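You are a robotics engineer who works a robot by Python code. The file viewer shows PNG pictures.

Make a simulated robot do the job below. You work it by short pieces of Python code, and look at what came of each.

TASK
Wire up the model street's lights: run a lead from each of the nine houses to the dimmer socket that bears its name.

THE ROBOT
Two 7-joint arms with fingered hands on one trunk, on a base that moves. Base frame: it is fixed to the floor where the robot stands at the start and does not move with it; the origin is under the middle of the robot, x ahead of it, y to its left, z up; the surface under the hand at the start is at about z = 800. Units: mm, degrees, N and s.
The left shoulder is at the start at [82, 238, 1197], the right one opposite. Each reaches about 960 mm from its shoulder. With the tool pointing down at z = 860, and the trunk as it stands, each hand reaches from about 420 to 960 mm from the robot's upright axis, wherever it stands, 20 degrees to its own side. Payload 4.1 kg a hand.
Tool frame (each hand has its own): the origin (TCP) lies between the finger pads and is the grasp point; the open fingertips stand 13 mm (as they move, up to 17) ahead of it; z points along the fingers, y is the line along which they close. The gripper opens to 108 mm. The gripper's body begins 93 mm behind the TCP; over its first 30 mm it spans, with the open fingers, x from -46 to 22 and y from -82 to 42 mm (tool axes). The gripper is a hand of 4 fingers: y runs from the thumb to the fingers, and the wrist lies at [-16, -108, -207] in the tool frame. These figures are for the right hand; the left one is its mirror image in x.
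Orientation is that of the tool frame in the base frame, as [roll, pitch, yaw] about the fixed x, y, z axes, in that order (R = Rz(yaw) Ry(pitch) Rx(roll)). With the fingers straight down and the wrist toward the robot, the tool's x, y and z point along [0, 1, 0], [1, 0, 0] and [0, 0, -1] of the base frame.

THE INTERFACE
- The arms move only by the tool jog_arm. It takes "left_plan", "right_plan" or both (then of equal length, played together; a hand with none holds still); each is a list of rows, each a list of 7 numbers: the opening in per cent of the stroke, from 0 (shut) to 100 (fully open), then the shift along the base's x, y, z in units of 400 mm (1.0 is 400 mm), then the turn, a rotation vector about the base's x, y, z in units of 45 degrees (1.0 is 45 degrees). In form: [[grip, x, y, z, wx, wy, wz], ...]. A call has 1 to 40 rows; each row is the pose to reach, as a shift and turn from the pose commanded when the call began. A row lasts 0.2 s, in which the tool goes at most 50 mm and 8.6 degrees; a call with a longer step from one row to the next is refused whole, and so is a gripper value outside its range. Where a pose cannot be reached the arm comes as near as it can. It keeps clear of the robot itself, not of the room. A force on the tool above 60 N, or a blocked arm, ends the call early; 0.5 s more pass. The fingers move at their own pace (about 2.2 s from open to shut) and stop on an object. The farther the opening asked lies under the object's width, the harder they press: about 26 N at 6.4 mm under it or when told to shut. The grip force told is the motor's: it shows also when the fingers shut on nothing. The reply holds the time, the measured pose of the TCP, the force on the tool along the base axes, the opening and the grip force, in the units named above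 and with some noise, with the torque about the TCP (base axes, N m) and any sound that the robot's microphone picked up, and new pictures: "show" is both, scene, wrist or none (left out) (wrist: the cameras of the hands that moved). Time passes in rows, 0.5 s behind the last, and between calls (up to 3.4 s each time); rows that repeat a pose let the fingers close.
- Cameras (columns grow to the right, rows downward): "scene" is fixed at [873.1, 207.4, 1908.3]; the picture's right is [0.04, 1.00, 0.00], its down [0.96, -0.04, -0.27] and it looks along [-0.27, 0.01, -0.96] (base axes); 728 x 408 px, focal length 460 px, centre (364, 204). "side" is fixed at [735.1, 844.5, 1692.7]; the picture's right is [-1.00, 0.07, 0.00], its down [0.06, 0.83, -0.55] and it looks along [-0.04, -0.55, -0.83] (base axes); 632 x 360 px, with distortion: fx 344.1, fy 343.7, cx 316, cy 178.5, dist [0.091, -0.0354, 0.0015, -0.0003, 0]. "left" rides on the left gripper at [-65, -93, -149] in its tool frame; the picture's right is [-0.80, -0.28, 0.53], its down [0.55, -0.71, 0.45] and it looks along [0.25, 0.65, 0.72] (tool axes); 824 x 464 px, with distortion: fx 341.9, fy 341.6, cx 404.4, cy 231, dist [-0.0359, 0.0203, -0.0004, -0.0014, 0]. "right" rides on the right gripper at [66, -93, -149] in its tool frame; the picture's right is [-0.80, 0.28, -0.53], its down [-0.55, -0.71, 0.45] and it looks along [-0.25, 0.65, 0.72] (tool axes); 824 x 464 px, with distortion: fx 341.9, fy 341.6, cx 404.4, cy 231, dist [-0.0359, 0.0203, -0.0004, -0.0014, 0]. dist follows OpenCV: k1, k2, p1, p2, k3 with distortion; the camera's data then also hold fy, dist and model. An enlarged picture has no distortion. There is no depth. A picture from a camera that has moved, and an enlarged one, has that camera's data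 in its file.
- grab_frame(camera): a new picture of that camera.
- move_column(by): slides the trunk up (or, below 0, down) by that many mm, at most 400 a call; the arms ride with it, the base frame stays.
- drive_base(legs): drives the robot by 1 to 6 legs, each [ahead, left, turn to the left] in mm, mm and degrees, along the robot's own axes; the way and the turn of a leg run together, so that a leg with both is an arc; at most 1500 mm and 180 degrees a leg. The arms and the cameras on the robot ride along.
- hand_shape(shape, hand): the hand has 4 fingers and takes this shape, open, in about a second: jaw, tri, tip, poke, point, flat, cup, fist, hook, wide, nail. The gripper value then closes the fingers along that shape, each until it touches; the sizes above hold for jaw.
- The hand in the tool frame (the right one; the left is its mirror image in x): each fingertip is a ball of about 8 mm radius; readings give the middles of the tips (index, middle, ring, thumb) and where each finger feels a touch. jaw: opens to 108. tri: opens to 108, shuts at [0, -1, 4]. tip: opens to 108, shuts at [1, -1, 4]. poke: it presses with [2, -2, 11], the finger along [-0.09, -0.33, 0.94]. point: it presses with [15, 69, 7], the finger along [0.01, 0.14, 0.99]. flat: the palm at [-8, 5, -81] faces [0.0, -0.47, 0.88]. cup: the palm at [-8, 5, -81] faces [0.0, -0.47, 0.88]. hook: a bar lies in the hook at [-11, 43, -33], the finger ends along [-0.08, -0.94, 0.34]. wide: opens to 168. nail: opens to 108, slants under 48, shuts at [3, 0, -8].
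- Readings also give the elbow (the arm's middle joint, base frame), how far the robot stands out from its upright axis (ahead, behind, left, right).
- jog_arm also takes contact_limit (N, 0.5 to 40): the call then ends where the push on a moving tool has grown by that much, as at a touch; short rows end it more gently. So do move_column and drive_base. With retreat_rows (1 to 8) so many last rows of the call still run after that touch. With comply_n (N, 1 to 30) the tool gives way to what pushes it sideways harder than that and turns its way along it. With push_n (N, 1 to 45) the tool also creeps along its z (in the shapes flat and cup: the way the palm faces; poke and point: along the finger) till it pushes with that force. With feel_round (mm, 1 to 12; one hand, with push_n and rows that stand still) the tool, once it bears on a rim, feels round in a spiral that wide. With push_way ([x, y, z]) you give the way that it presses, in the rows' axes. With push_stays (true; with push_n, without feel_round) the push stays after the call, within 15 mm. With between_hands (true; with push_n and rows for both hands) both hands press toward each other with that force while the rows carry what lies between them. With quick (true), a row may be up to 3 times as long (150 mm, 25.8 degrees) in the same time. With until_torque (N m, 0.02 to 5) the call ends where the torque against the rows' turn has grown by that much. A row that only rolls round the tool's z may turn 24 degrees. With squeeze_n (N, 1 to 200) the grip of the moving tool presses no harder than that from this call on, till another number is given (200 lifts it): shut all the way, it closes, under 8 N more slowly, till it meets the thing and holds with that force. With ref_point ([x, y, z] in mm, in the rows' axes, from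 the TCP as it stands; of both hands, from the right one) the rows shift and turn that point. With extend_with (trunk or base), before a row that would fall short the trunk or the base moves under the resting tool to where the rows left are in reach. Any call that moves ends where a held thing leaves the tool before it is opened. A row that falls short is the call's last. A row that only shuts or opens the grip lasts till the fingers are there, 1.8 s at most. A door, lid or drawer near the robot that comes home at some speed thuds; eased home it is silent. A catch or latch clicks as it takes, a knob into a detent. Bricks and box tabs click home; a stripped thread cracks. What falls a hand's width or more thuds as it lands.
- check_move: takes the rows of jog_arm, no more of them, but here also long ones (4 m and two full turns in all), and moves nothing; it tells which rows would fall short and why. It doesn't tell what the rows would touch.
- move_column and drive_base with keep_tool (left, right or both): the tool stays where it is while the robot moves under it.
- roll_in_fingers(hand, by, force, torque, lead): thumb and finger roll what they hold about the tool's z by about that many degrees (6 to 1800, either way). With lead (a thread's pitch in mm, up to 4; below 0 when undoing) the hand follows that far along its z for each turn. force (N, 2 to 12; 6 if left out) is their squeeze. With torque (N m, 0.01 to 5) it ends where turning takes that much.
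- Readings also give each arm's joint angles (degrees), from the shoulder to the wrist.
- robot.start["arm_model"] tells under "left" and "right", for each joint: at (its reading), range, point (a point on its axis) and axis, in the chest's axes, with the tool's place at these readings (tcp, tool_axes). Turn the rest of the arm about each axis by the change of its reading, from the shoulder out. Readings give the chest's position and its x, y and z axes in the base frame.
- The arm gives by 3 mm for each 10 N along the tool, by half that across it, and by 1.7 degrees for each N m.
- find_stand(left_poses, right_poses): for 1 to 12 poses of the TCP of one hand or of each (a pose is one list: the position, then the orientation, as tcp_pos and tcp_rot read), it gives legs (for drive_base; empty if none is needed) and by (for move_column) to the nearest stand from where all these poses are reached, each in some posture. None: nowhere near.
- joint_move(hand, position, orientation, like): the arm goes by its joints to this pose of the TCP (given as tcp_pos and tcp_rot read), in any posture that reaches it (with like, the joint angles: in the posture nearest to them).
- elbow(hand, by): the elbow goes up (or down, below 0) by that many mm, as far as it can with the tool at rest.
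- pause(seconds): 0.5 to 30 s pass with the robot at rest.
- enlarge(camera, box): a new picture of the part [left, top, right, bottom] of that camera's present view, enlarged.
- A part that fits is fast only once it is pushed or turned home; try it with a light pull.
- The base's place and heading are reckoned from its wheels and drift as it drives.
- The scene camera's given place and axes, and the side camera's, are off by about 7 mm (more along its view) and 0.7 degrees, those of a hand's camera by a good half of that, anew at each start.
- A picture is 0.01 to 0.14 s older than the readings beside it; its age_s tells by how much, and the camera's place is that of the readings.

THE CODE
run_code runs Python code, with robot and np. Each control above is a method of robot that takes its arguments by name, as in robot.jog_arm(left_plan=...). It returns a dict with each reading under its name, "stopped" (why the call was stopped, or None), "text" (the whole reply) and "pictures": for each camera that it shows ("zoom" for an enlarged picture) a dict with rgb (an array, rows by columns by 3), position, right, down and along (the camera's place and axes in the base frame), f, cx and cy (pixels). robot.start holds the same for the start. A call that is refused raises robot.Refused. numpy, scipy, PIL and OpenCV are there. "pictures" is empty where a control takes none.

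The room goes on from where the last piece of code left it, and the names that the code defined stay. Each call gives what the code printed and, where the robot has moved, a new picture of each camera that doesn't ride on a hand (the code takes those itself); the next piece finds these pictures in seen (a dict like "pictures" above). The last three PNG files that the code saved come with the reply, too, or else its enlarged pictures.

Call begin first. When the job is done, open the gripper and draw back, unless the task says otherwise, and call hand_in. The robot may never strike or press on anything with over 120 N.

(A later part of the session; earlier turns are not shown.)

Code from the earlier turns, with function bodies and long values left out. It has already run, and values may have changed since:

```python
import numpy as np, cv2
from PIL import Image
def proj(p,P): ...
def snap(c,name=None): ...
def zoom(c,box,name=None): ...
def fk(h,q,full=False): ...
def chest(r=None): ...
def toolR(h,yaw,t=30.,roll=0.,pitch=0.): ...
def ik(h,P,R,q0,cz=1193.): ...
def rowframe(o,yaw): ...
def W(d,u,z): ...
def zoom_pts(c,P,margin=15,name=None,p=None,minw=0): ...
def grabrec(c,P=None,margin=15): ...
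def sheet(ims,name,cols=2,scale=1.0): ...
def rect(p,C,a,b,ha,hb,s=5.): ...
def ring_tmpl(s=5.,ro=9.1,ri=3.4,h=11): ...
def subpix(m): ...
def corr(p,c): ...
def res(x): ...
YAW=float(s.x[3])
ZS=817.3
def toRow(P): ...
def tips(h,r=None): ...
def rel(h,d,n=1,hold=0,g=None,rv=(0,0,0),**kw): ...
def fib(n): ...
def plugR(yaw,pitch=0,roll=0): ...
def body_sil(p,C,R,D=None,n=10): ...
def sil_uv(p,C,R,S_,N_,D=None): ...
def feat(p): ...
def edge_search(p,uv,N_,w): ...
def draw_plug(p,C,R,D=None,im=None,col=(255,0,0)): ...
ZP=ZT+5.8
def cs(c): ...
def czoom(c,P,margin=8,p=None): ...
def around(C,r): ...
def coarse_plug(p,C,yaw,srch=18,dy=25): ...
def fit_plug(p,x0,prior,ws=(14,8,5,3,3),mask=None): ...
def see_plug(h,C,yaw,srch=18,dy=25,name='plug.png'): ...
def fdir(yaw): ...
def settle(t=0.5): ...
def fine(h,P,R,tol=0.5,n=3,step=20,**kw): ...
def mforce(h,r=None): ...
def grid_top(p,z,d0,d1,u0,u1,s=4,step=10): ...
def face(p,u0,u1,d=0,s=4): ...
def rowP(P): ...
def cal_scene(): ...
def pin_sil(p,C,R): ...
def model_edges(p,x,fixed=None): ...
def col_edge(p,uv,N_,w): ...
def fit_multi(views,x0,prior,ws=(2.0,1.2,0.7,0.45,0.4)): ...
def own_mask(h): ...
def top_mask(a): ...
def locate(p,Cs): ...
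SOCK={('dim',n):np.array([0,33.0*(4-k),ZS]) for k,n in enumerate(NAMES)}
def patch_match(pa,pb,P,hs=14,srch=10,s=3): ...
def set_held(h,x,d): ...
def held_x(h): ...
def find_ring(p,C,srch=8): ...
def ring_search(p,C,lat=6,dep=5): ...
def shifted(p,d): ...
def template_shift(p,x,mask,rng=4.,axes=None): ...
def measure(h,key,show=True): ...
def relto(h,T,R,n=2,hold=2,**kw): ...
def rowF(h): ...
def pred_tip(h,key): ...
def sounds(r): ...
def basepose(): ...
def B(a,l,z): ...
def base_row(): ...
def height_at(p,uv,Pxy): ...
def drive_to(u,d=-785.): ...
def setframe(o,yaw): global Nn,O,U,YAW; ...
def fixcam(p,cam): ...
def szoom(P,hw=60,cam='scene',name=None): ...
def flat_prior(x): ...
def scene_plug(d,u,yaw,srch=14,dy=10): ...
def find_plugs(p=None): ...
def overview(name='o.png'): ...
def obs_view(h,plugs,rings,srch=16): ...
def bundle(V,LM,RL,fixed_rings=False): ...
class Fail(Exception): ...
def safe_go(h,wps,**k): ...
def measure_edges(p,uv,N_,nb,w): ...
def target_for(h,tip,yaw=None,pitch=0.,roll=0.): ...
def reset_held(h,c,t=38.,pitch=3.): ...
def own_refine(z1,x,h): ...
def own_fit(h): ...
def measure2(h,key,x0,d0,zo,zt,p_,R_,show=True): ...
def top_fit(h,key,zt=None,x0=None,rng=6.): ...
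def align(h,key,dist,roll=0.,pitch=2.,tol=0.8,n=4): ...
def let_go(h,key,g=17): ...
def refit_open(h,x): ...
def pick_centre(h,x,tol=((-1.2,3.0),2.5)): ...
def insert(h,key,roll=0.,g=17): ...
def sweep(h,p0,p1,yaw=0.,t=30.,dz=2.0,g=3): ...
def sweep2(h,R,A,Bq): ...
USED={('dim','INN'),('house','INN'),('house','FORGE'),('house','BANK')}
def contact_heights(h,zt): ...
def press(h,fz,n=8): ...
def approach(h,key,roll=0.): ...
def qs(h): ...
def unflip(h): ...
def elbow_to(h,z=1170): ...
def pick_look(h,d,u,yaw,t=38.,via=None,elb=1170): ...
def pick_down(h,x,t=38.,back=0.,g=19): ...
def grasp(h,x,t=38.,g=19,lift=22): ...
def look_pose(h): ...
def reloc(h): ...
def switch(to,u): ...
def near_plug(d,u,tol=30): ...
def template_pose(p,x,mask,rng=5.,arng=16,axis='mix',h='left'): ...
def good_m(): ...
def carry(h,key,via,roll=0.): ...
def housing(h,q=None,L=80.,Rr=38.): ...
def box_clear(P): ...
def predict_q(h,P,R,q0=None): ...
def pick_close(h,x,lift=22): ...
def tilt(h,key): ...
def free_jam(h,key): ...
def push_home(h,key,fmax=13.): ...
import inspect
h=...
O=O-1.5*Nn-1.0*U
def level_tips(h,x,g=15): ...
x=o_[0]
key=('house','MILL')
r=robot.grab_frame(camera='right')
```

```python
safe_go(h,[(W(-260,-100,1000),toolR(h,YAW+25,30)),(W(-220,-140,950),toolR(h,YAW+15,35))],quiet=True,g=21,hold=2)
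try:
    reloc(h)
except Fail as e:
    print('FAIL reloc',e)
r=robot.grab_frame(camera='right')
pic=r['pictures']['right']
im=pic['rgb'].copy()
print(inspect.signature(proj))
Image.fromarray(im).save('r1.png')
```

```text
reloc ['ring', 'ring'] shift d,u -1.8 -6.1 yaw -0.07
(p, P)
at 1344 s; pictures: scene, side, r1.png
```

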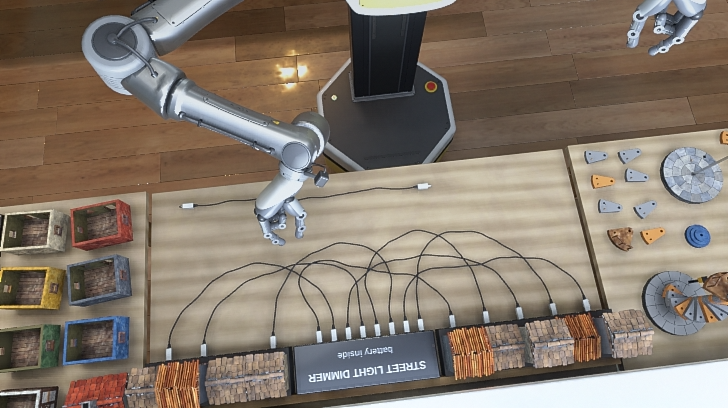

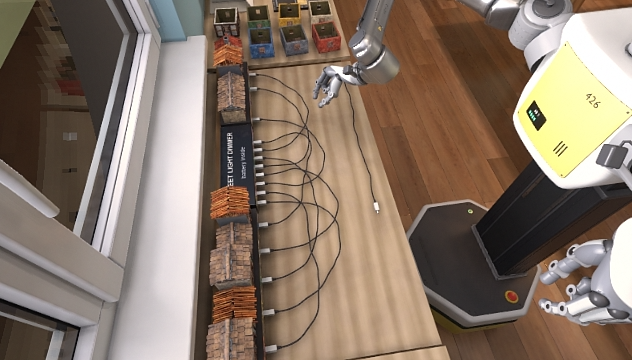

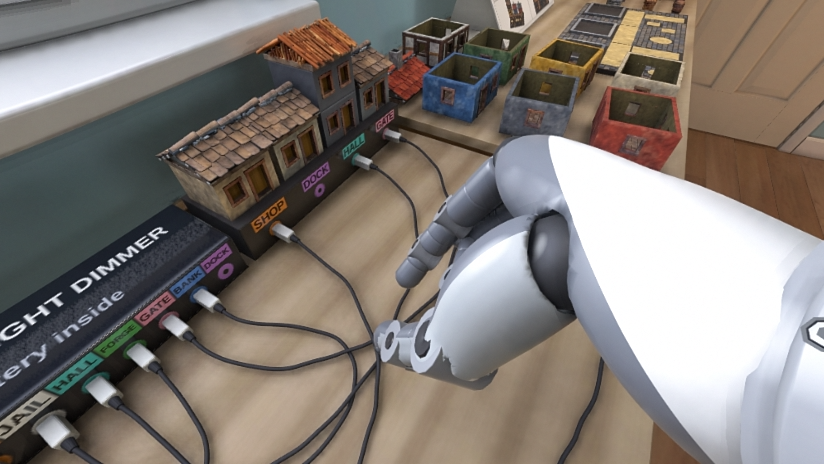

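```python
safe_go(h,[(W(-270,60,950),toolR(h,YAW+40,35))],quiet=True,g=21)
try:
    x=pick_look(h,-341.4,188,89.5,elb=1160)
    print(x)
except Fail as e:
    print('FAIL',e)
```

```text
elbow [496.3, -8.3, 1187.9] [  83.4   38.5  -87.6  133.9 -146.9  101.2  -12.7]
[  71.2   55.7  -90.5  127.5 -161.5   48.2  -48.3]
plug row [-343.7   186.23  804.8 ] yaw-row 87.9 score 0.88 inl 0.74
[528.17 347.44 804.8   88.7   -0.01  -0.05]
at 1351 s; pictures: scene, side, plug.png
```

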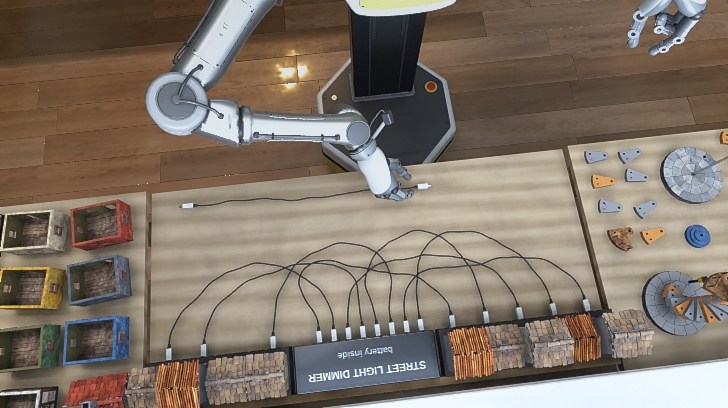

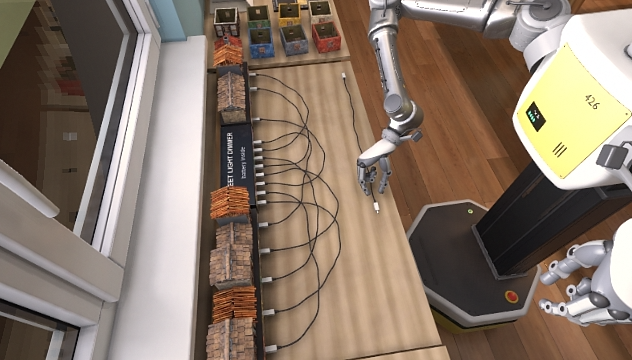

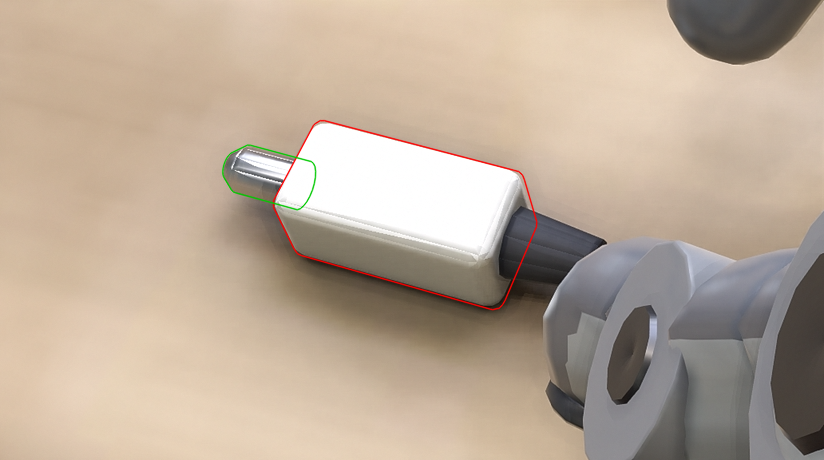

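```python
try:
    pick_down(h,x,back=1.2,g=19)
    pick_centre(h,x)
    level_tips(h,x)
    o_=refit_open(h,x); print(o_[:3]); x=o_[0]
except Fail as e:
    print('FAIL',e)
```

```text
down: tcp z 812.2 F [-0.53  0.12  1.32] err [ 0.55 -0.14] touch [None, None, None, [-7.7, -19.4, 11.5]]
plug ahead 1.0 left -1.4
level 1.2 [528.8, 343.8, 812.5] [[-2.8, 12.8, 9.8], None, None, [-4.8, -14.6, 11.5]] [1.0, 13.1, 5.3] [1.0, -14.0, 2.8] [-0.33, 0.59, 5.24] 10.0
(array([528.48, 347.61, 804.77,  89.23,  -0.11,  -0.08]), np.float64(1.222232504501722), np.float64(0.3395262338626069))
at 1361 s; pictures: scene, side, plug2.png
```

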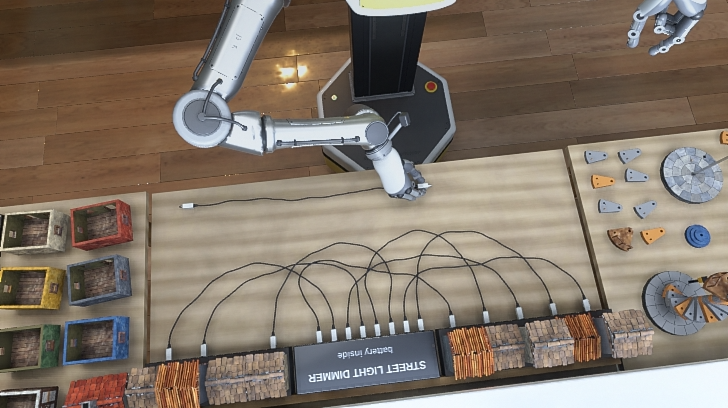

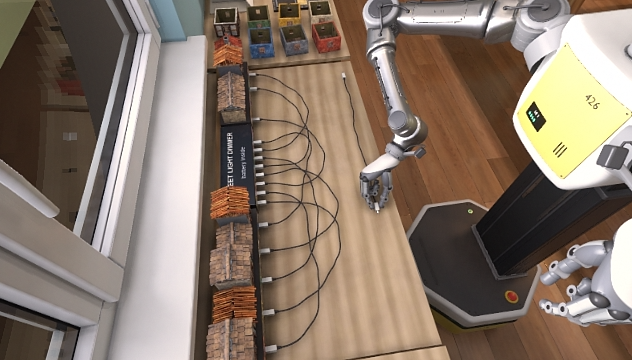

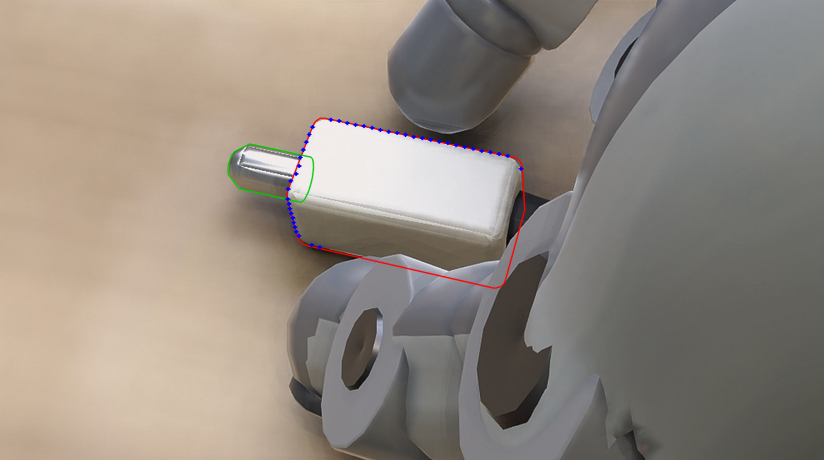

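```python
pick_close(h,x,lift=22)
key=('dim','DOCK')
carry(h,key,[(W(-290,160,865),None),(W(-175,35,872),toolR(h,YAW+50,38)),(W(-120,-115,868),toolR(h,YAW+12,38))])
print(qs(h))
```

```text
pre-closed 12.6 z 812.6 -> 812.6 [-0.28  0.62  4.22] [[-5.3, 15.1, 12.0], None, None, [-6.2, -17.1, 12.2]]
closed 6.2 12.3 z 812.9 -> 812.9 F [-0.91 -0.11  4.7 ]
lifted 7.5 8.6 in tool [-3.87 -1.3   8.56] pitch 2.3 score 0.48 F [-0.09 -0.06  0.01]
carried; in tool [-1.37 -1.39  9.73] yaw 1.3 pitch 1.1 score 0.88 7.2 8.8 [69.8, 49.8, -78.2, 82.5, -145.4, 88.0, -20.6]
tip-socket (d,u,z) [-26.57   1.84   4.  ] yaw 1.7 pitch 3.8 roll -2.5 | ring 0.97 own 0.83 top 0.77 res 0.8 shift [-3.64  0.87  2.02] in tool [-1.68 -1.52 12.64]
[  69.3   44.8  -77.9   72.8 -147.    84.2  -21.7]
at 1376 s; pictures: scene, side, plug2.png, m.png
```

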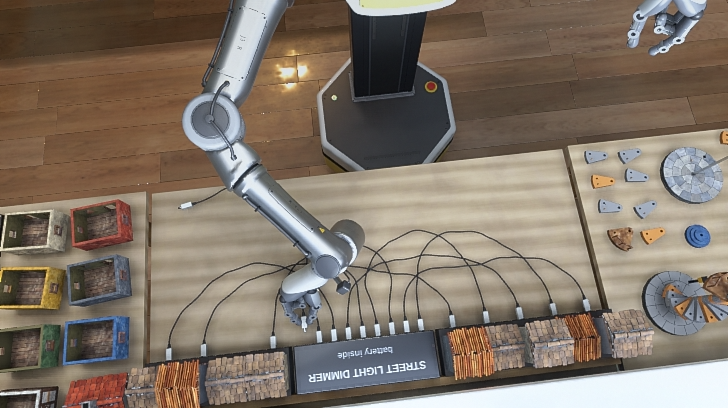

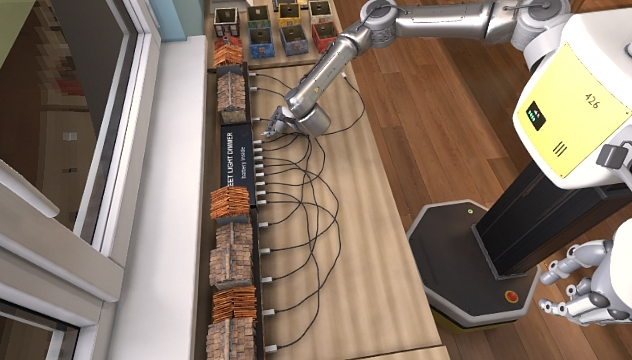

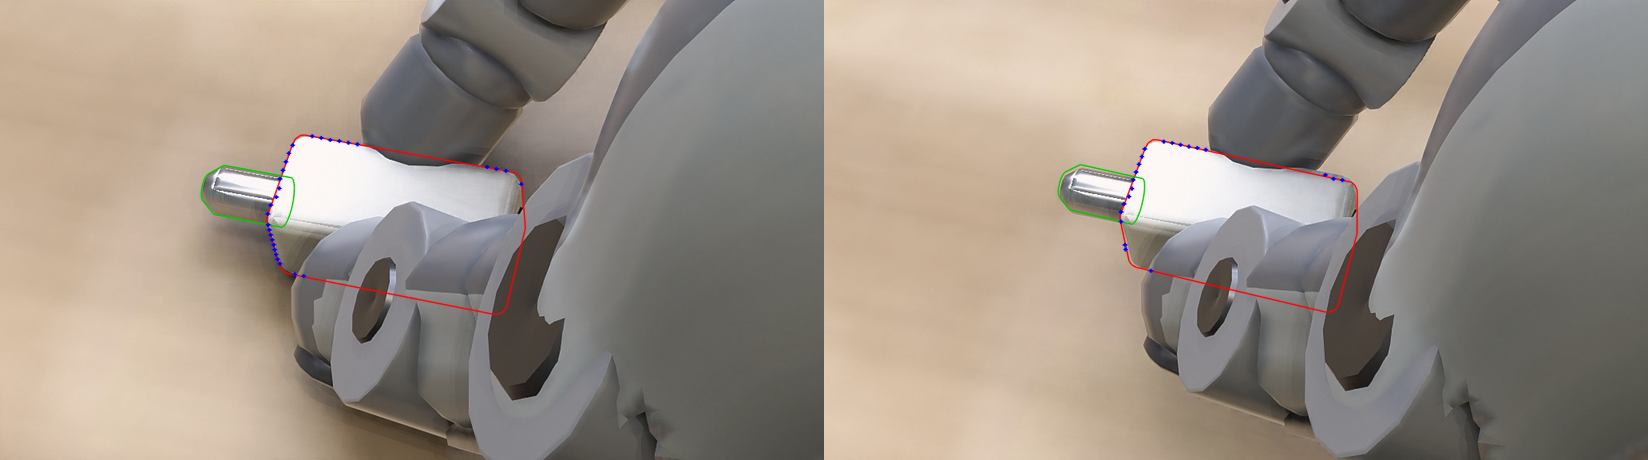

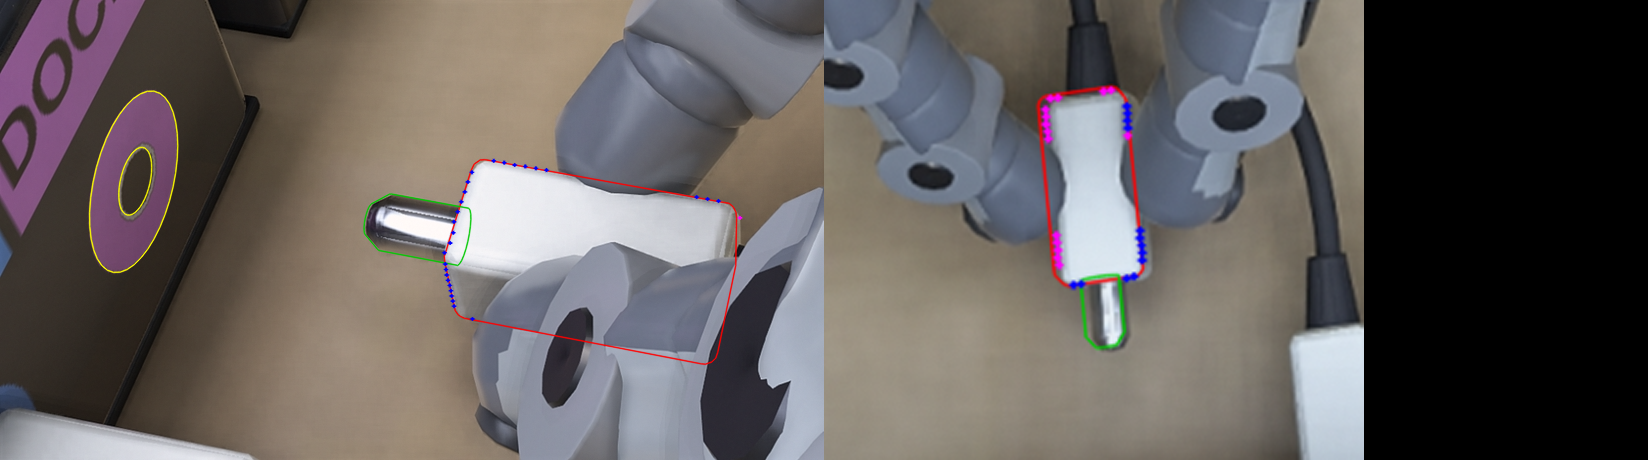

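```python
insert(h,key,g=14)
USED.add(key)
```

```text
tip-socket (d,u,z) [-12.     1.51   2.05] yaw 0.9 pitch 2.1 roll 0.1 | ring 0.93 own 0.86 top 0.75 res 1.1 shift [-4.09  0.84  4.65] in tool [-2.87 -3.48 12.38]
tip-socket (d,u,z) [-10.32  -1.87  -3.27] yaw 1.3 pitch 2.3 roll 0.9 | ring 0.93 own 0.85 top 0.75 res 1.7 shift [-4.8   0.82  2.53] in tool [-1.58 -1.06 14.17]
tip-socket (d,u,z) [-11.4    2.17   3.34] yaw 1.1 pitch 2.3 roll 0.5 | ring 0.93 own 0.85 top 0.75 res 0.9 shift [-5.02  2.52  4.71] in tool [-2.12 -1.51 12.53]
tip-socket (d,u,z) [-10.64   0.43  -0.32] yaw 0.8 pitch 1.9 roll 0.5 | ring 0.93 own 0.86 top 0.74 res 1.5 shift [-3.08  2.09  4.48] in tool [-3.13 -3.78 11.39]
0 [-8.32  2.94 -0.46] F [0.01 0.03 0.07]  7.6 8.7 [] 
1 [-3.11  1.91  0.59] F [-0.16 -0.26 -0.15]  7.6 8.8 [] 
2 [-1.66  0.84  0.04] F [-1.15 -0.01 -0.14]  7.6 8.6 [] 
3 [-1.17  0.13 -0.16] F [-4.84 -0.09  0.69] depth 0.4 u -1.0 yaw 5.1 6.4 19.2 [] 
4 [-0.89 -0.07 -0.61] F [-8.54 -0.84  0.9 ] depth 0.4 u -1.0 yaw 5.7 6.3 18.7 [] 
missed the hole
tip-socket (d,u,z) [-9.62 -2.42 -5.07] yaw 3.9 pitch 1.7 roll -0.2 | ring 0.94 own 0.83 top 0.76 res 1.2 shift [-3.55  0.37  1.8 ] in tool [-1.37 -0.82 12.92]
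tip-socket (d,u,z) [-11.97   0.62   0.68] yaw 0.2 pitch 2.9 roll 0.0 | ring 0.95 own 0.83 top 0.73 res 0.8 shift [-3.57  3.18  4.54] in tool [-2.9   0.01 14.48]
tip-socket (d,u,z) [-12.98   2.07   3.12] yaw -0.3 pitch 1.9 roll 0.6 | ring 0.95 own 0.84 top 0.73 res 1.2 shift [-4.5   4.22  6.25] in tool [-2.43 -0.67 13.42]
tip-socket (d,u,z) [-10.25  -0.72  -0.54] yaw -0.3 pitch 1.4 roll 1.1 | ring 0.92 own 0.85 top 0.75 res 1.5 shift [-3.45  2.65  4.14] in tool [-2.33 -1.72 12.04]
tip-socket (d,u,z) [-10.97   0.15  -0.53] yaw -0.2 pitch 2.0 roll 0.1 | ring 0.94 own 0.84 top 0.74 res 1.2 shift [-3.21  1.86  3.46] in tool [-1.47 -1.94 10.99]
0 [-6.38 -0.72  1.27] F [-0.11 -0.06 -0.19]  6.9 8.9 [] 
1 [-2.88 -0.77 -0.53] F [-0.19  0.17  0.05]  7.9 8.5 [] 
2 [-0.78 -0.4   0.57] F [-0.22 -0.41 -0.09]  8.0 9.0 [] 
3 [ 0.62 -0.77  1.68] F [-2.22 -0.17  0.21]  7.0 19.4 [] 
4 [2.81 0.2  0.02] F [-2.59  1.03  0.33]  7.0 18.7 [] 
5 [ 2.83  1.6  -0.08] F [-4.36  1.28  0.92] depth 2.8 u 1.1 yaw -1.4 7.0 19.4 [] 
6 [ 3.21  1.19 -0.03] F [-6.99  0.41  1.56] depth 3.2 u 1.1 yaw -2.4 7.0 19.1 [] 
7 [3.71 0.94 0.07] F [-8.23  0.7   1.72] depth 3.4 u 1.1 yaw -2.0 7.0 19.3 [] 
8 [ 4.91  0.62 -0.43] F [-10.78   0.17   3.1 ] depth 3.9 u 1.2 yaw -2.4 6.5 25.6 [] 
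9 [5.32 1.52 0.37] F [-12.47   0.44   2.59] depth 4.3 u 1.0 yaw -2.5 6.5 24.7 [] 
10 [5.62 1.61 0.27] F [-14.39   0.3    3.07] depth 4.4 u 1.1 yaw -2.5 6.5 25.0 [] 
depth 4.5 yaw -2.6 pitch 5.9
[-13.91   0.27   2.94] [] 6.6
depth 5.3 yaw -2.5 pitch 4.2
[-12.23   0.02   2.28] [] 6.6
depth 5.3 yaw -2.4 pitch 4.0
[-10.11  -0.39   1.33] [] 6.5
depth 7.0 yaw -2.2 pitch 2.9
[-8.58 -0.28  0.86] [] 6.5
depth 7.7 yaw -2.6 pitch 1.9
[-7.93  0.06  0.19] ['heard: snap'] 6.4
depth 9.1 yaw -1.9 pitch 1.7
[-10.46   0.2    0.74] [] 6.4
pull [ 1.47 -1.04 -0.33] depth 9.2 []
open 16.7 [-0.13 -0.59  0.43] [None, None, None, [-3.3, -26.3, -2.2]]
seated depth 9.2 u 0.9 yaw -1.0
at 1430 s; pictures: scene, side, pre.png, m.png
```

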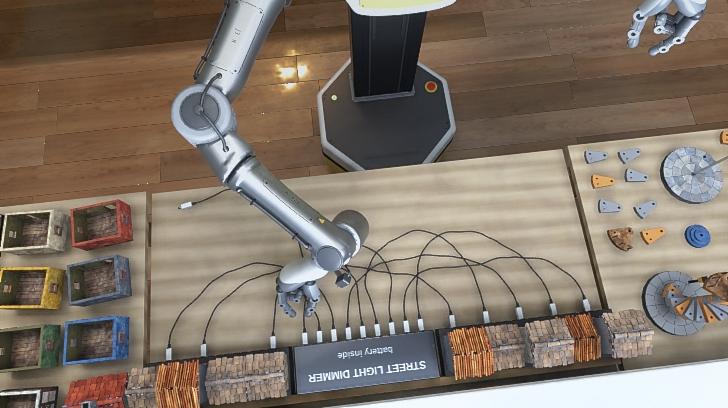

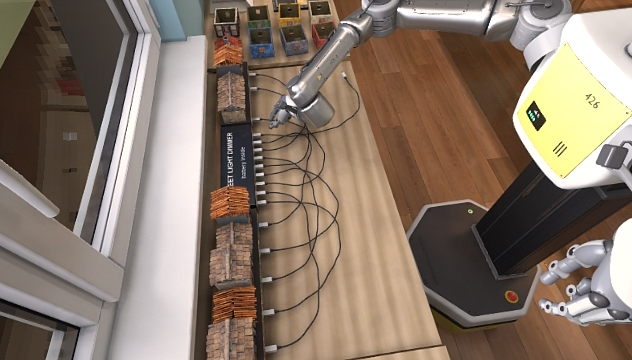

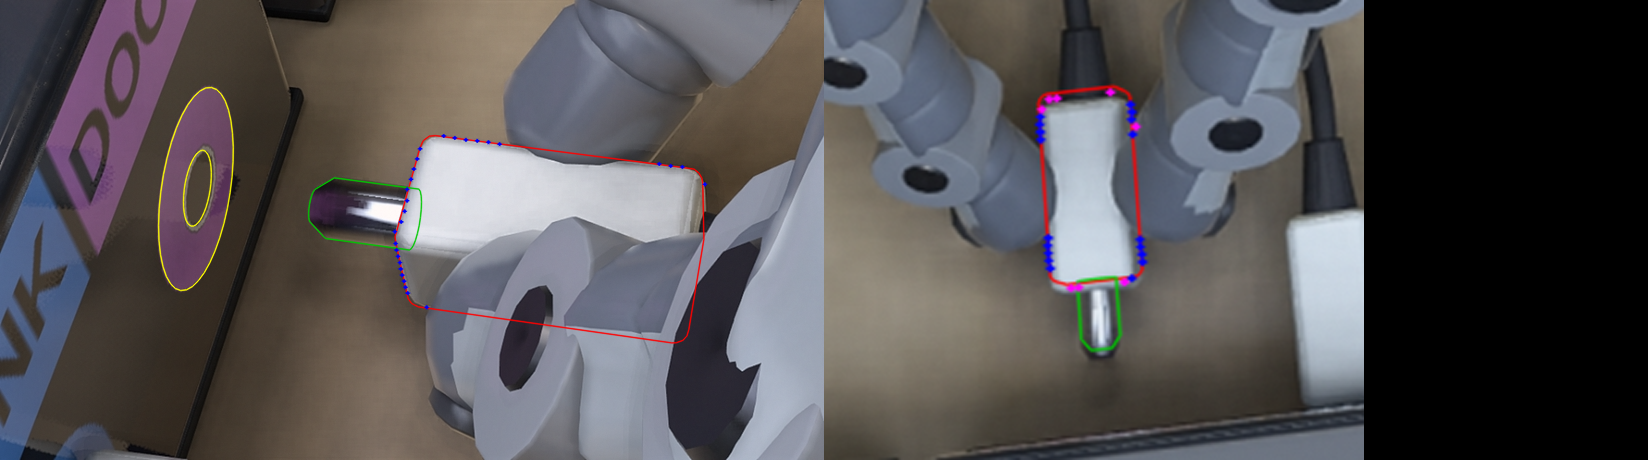

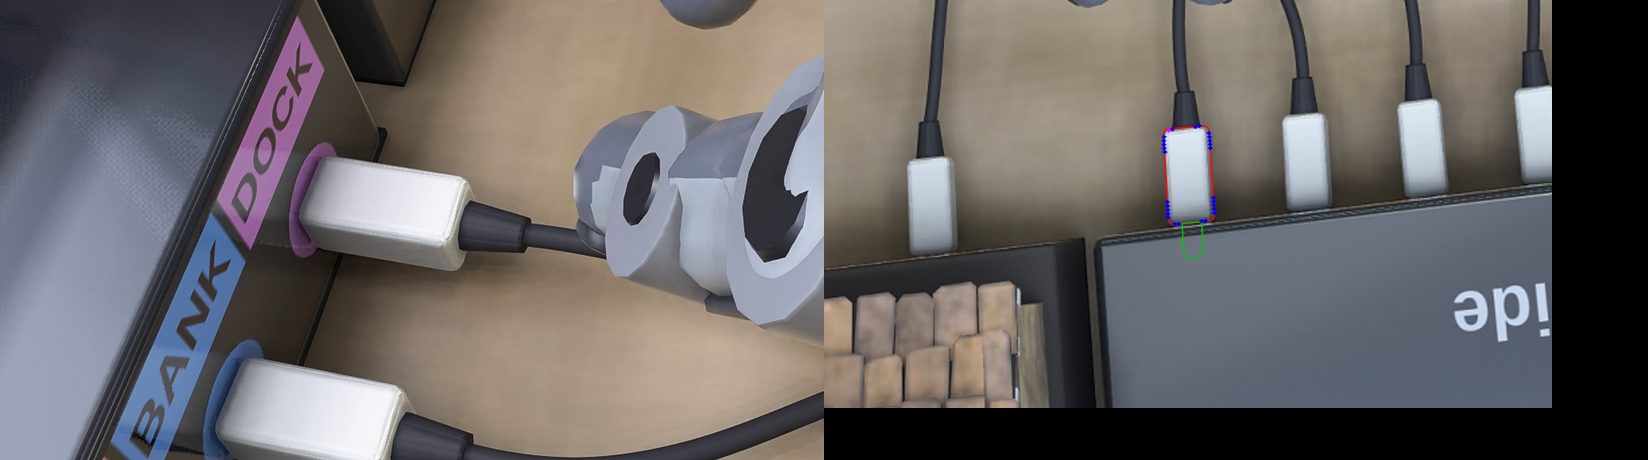

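```python
safe_go(h,[(W(-200,-130,950),toolR(h,YAW+20,35)),(W(-260,-80,1020),toolR(h,YAW+30,25))],quiet=True,g=21)
overview(); print(find_plugs())
```

```text
[array([-14.01,  99.15,  -0.13]), array([-14.16, -66.81,   0.11]), array([-14.2 ,  65.78,  -0.74]), array([-14.33,  -0.69,   0.98]), array([-14.4 ,  32.57,   0.88]), array([-14.44, -33.71,  -1.67]), array([ -14.46, -133.11,    0.25]), array([-14.88, -99.58,  -0.83]), array([-15.22, 132.29,   2.82]), array([ -15.8 , -439.88,    2.04]), array([-352.63, -118.14,   -3.67]), array([-359.94, -397.48,  -79.45])]
at 1432 s; pictures: scene, side, o.png
```

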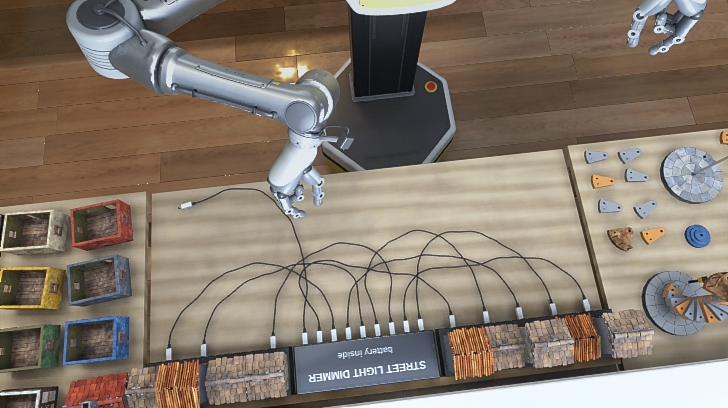

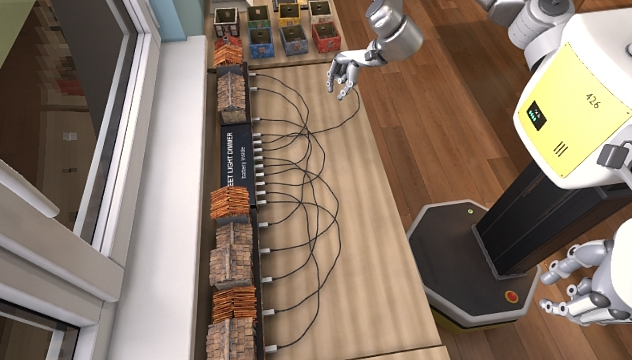

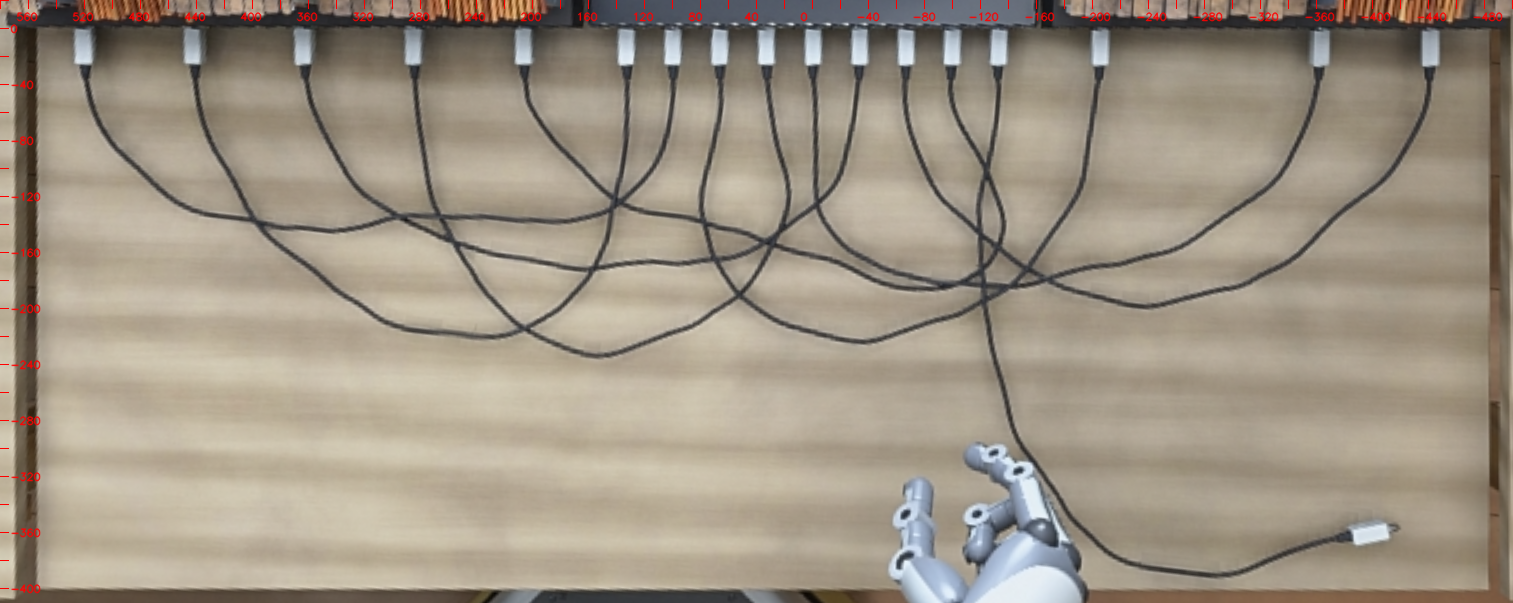

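```python
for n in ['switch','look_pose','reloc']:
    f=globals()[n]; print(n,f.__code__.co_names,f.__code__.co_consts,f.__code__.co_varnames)
drive_to.__defaults__=(-858.0,)
try:
    h=switch('left',-495)
except Fail as e:
    print('FAIL',e); h='left'
drive_to.__defaults__=(-785.0,)
print(base_row(), qs(h))
```

```text
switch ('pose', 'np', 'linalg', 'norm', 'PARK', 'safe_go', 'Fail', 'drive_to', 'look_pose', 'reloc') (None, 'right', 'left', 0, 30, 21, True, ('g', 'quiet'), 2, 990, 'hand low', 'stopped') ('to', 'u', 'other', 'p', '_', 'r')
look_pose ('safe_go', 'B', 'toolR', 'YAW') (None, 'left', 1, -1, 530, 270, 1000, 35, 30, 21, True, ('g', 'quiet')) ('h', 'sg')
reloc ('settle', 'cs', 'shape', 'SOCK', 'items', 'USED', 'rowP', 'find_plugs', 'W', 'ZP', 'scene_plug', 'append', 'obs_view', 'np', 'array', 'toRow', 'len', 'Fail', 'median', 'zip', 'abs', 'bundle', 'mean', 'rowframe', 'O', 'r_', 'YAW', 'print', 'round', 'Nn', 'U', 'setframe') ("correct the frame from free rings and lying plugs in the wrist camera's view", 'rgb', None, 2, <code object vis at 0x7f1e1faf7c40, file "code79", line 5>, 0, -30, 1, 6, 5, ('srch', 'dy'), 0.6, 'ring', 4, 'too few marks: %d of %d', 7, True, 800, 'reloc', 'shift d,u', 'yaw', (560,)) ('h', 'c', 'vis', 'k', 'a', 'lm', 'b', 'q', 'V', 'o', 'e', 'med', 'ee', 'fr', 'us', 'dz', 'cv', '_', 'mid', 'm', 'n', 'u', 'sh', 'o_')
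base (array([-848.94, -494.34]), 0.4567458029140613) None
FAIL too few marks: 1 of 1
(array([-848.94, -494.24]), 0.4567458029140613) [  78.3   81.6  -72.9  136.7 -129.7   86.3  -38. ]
at 1441 s; pictures: scene, side, 2470_zoom.png
```

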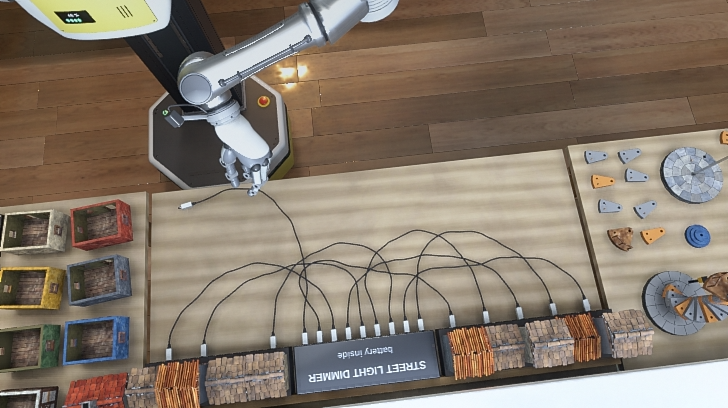

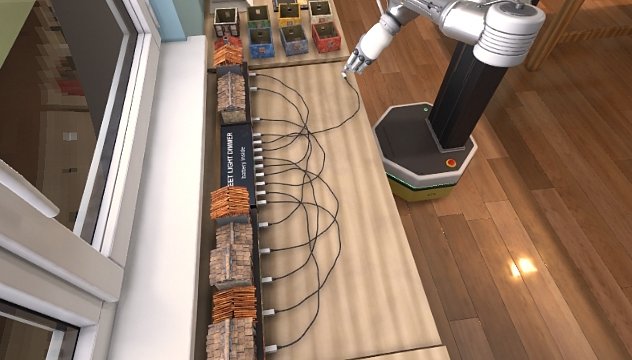

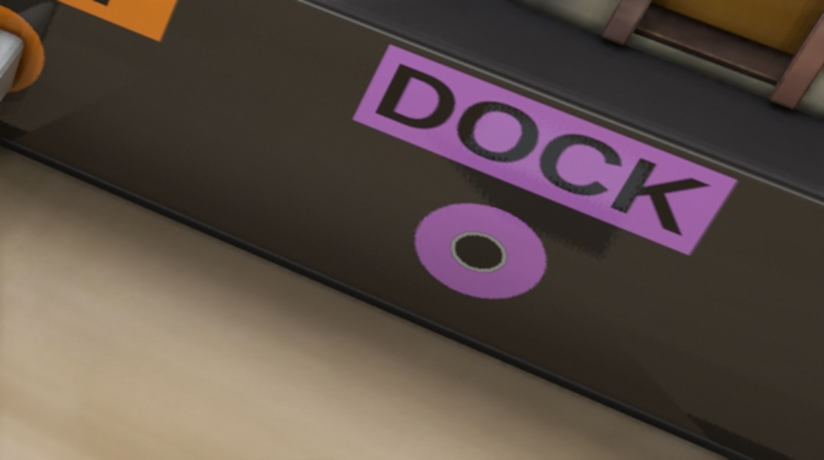

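```python
import cv2
pc_=cs(h)
print(type(pc_), list(pc_.keys()) if isinstance(pc_,dict) else None)
im=np.ascontiguousarray(pc_['rgb']).copy()
for P_ in [W(0,SOCK[('house','DOCK')][1],ZS),W(-360,-397.5,ZP)]+[W(-14,SOCK[k][1],ZS) for k in SOCK if k in USED]:
    q_=np.ravel(proj(pc_,np.array([P_])))
    if np.all(np.abs(q_[:2])<3000): cv2.circle(im,(int(round(q_[0])),int(round(q_[1]))),3,(255,0,0),1)
Image.fromarray(im).resize((1648,928)).save('l1.png')
print(find_plugs())
```

```text
<class 'dict'> ['position', 'right', 'down', 'along', 'f', 'cx', 'cy', 'fy', 'dist', 'model', 'age_s', 'rgb']
[array([-13.97,  99.12,  -0.22]), array([-14.17, -66.79,   0.12]), array([-14.29,  65.75,  -1.32]), array([ -14.47, -133.07,   -0.29]), array([-14.48,  32.5 ,   1.53]), array([-14.5 , -33.7 ,  -1.13]), array([-14.54,  -0.72,   1.11]), array([-14.96, -99.53,  -0.3 ]), array([-15.31, 132.29,   2.73]), array([ -16.77, -439.75,    4.91]), array([-359.98, -397.45,  -79.62])]
at 1441 s; pictures: l1.png
```

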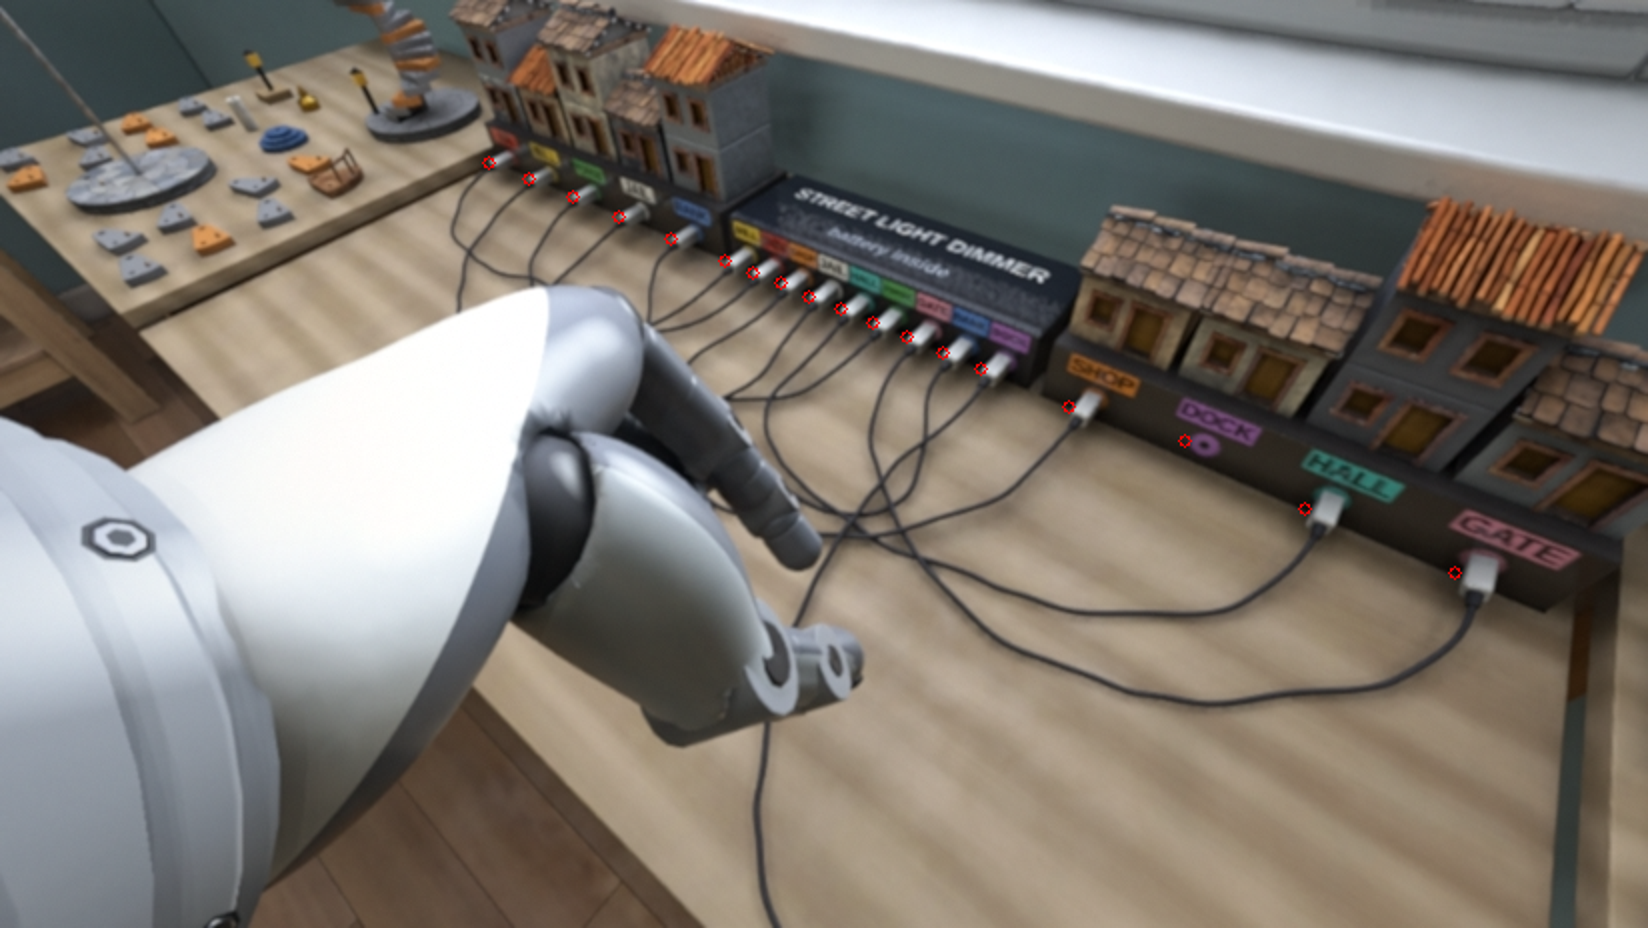

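```python
from scipy.optimize import least_squares
obs=[(('house','DOCK'),0,(1204,445),3),(('house','GATE'),-14,(1479,575),1),(('house','HALL'),-14,(1326,512),1),(('house','SHOP'),-14,(1087,409),1),
(('dim','DOCK'),-14,(997,368),1),(('dim','BANK'),-14,(958,350),1),(('dim','GATE'),-14,(922,334),1),(('dim','MILL'),-14,(738,259),1),(('house','BANK'),-14,(685,236),1),(('house','INN'),-14,(503,160),1)]
def res_f(v):
    out=[]
    for k,dd,uv,w in obs:
        uu=SOCK[k][1]
        P_=W(dd+v[0]-np.radians(v[2])*(uu+280),uu+v[1]+np.radians(v[2])*dd,ZS)
        out+=list(w*(np.ravel(proj(pc_,np.array([P_])))[:2]-(np.array(uv)/2-0.25)))
    return np.array(out)
s_=least_squares(res_f,[0,0,0]); print(s_.x,np.round(res_f(s_.x),1))
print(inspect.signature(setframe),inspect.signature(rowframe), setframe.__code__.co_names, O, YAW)
```

```text
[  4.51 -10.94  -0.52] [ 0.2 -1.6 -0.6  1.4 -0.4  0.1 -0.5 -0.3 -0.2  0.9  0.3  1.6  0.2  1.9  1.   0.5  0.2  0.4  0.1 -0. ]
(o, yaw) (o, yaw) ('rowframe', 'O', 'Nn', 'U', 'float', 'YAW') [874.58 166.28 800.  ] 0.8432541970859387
at 1441 s; pictures: none, as the robot has not moved
```

```python
Pk=W(4.0,-280-10.9,800); yn=YAW-0.4
un=np.array([-np.sin(np.radians(yn)),np.cos(np.radians(yn)),0])
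setframe(Pk+280*un,yn); print(O,YAW,toRow(Pk))
try:
    safe_go(h,[(W(-330,-300,960),toolR(h,YAW-45,35))],quiet=True,g=21)
    print('clear',box_clear(housing(h)),qs(h))
    x=pick_look(h,-360,-397.5,-79.5,elb=1160)
    print(x)
except Fail as e:
    print('FAIL',e)
print('clear',box_clear(housing(h)))
```

```text
[880.69 155.47 800.  ] 0.4432541970859387 [  -0. -280.  800.]
clear 252.31355562572966 [  75.5   69.1  -75.5  140.4 -141.7   87.7  -31.8]
elbow [440.7, 104.7, 1151.8] [  72.9   50.5  -81.2  142.2 -150.9  106.9  -15.1]
[  59.7   68.8  -82.2  133.2 -162.2   49.1  -50.9]
plug row [-361.67 -400.03  804.8 ] yaw-row -78.4 score 0.89 inl 0.89
[ 522.12 -247.34  804.8   -78.     -0.01    0.  ]
clear 240.94523371483635
at 1446 s; pictures: scene, side, plug.png
```

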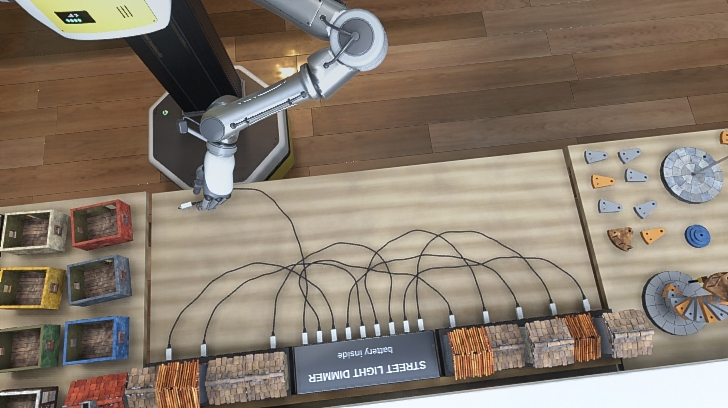

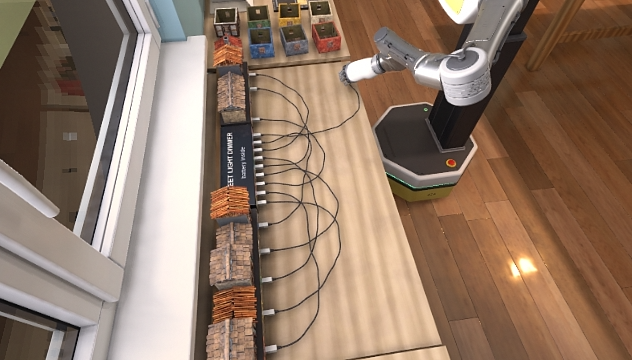

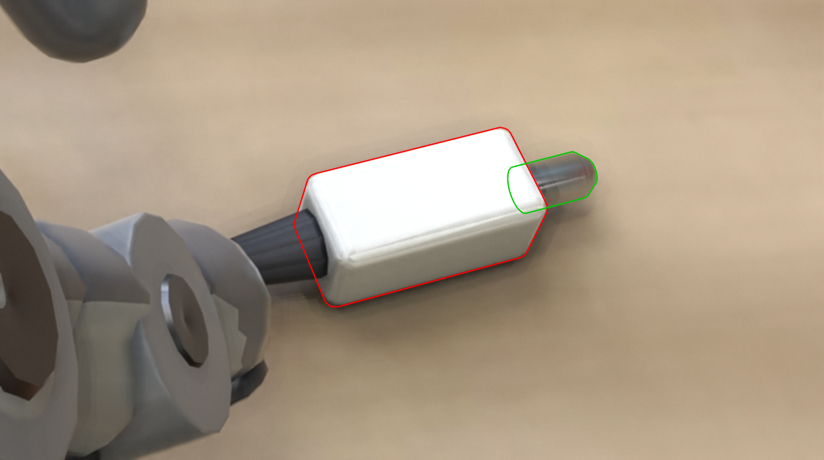

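```python
try:
    pick_down(h,x,back=0.8,g=19)
    pick_centre(h,x)
    level_tips(h,x,g=16)
    o_=refit_open(h,x); print(o_[:3]); x=o_[0]
except Fail as e:
    print('FAIL',e)
```

```text
down: tcp z 813.0 F [ 0.24 -0.16  2.23] err [ 0.53 -0.9 ] touch [[5.2, 17.6, 11.8], None, None, [6.9, -19.6, 11.8]]
plug ahead 1.4 left 1.7
level 1.2 [520.4, -243.2, 813.9] [None, None, None, [6.2, -19.4, 11.9]] [0.6, 15.3, 4.2] [-0.5, -17.2, 2.5] [0.24, -0.99, 4.42] 16.1
level 2.2 [521.5, -242.0, 813.1] [[5.2, 17.4, 11.5], None, None, [7.2, -19.3, 12.2]] [-1.0, 16.2, 4.4] [0.7, -18.3, 2.1] [0.57, 0.75, 4.7] 18.0
(array([ 521.14, -247.91,  804.78,  -75.  ,   -0.1 ,    0.05]), np.float64(3.313362757586647), np.float64(-1.350715809378169))
at 1458 s; pictures: scene, side, plug2.png
```

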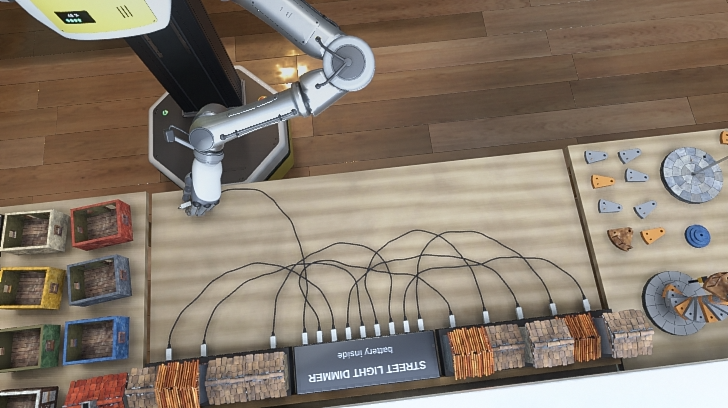

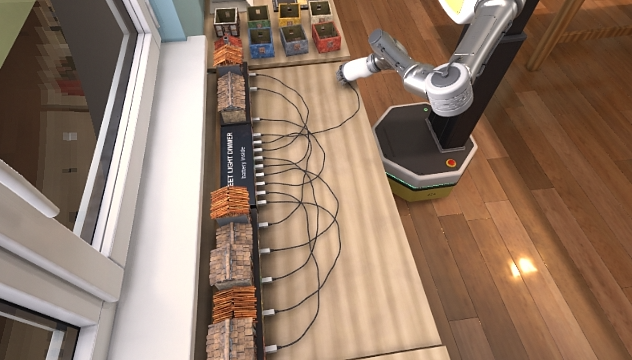

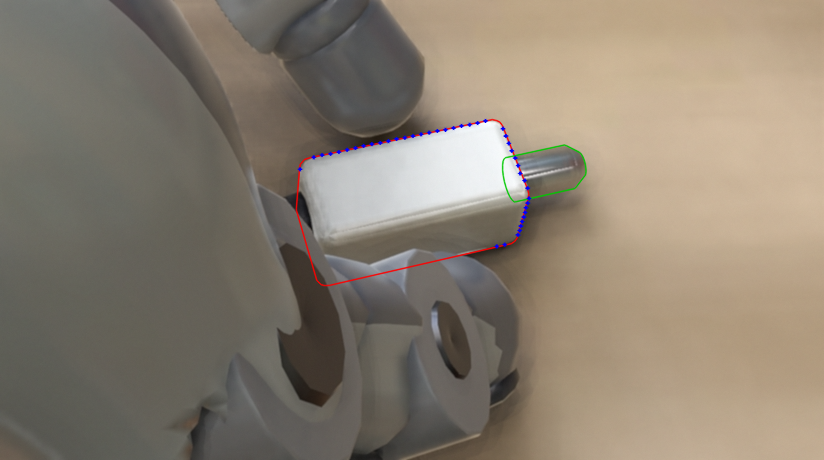

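```python
pick_close(h,x,lift=22)
key=('house','DOCK')
carry(h,key,[(W(-325,-395,865),None),(W(-220,-345,872),toolR(h,YAW-50,38)),(W(-130,-290,868),toolR(h,YAW-12,38))])
print(qs(h),box_clear(housing(h)))
```

```text
pre-closed 13.1 z 811.9 -> 812.2 [-0.54  0.54  4.35] [[1.8, 9.6, 8.8], None, None, [5.8, -14.5, 9.9]]
closed 12.1 12.0 z 811.7 -> 811.7 F [-0.09  0.19  3.25]
lifted 9.8 8.8 in tool [ 0.72 -1.13  7.92] pitch 1.2 score 0.47 F [-0.27  0.07  0.11]
carried; in tool [ 0.51 -2.41  8.78] yaw -0.4 pitch 2.9 score 0.56 8.0 8.1 [74.7, 35.8, -80.9, 75.1, -144.3, 92.3, -16.8]
tip-socket (d,u,z) [-24.37   2.4    0.33] yaw -0.7 pitch 1.0 roll -1.1 | ring 0.97 own 0.50 top 0.78 res 0.2 shift [ 1.05  1.8  -1.99] in tool [ 0.09 -1.73  8.48]
[  74.4   30.9  -80.3   62.9 -144.8   87.1  -21.4] 66.89466005682455
at 1475 s; pictures: scene, side, plug2.png, m.png
```

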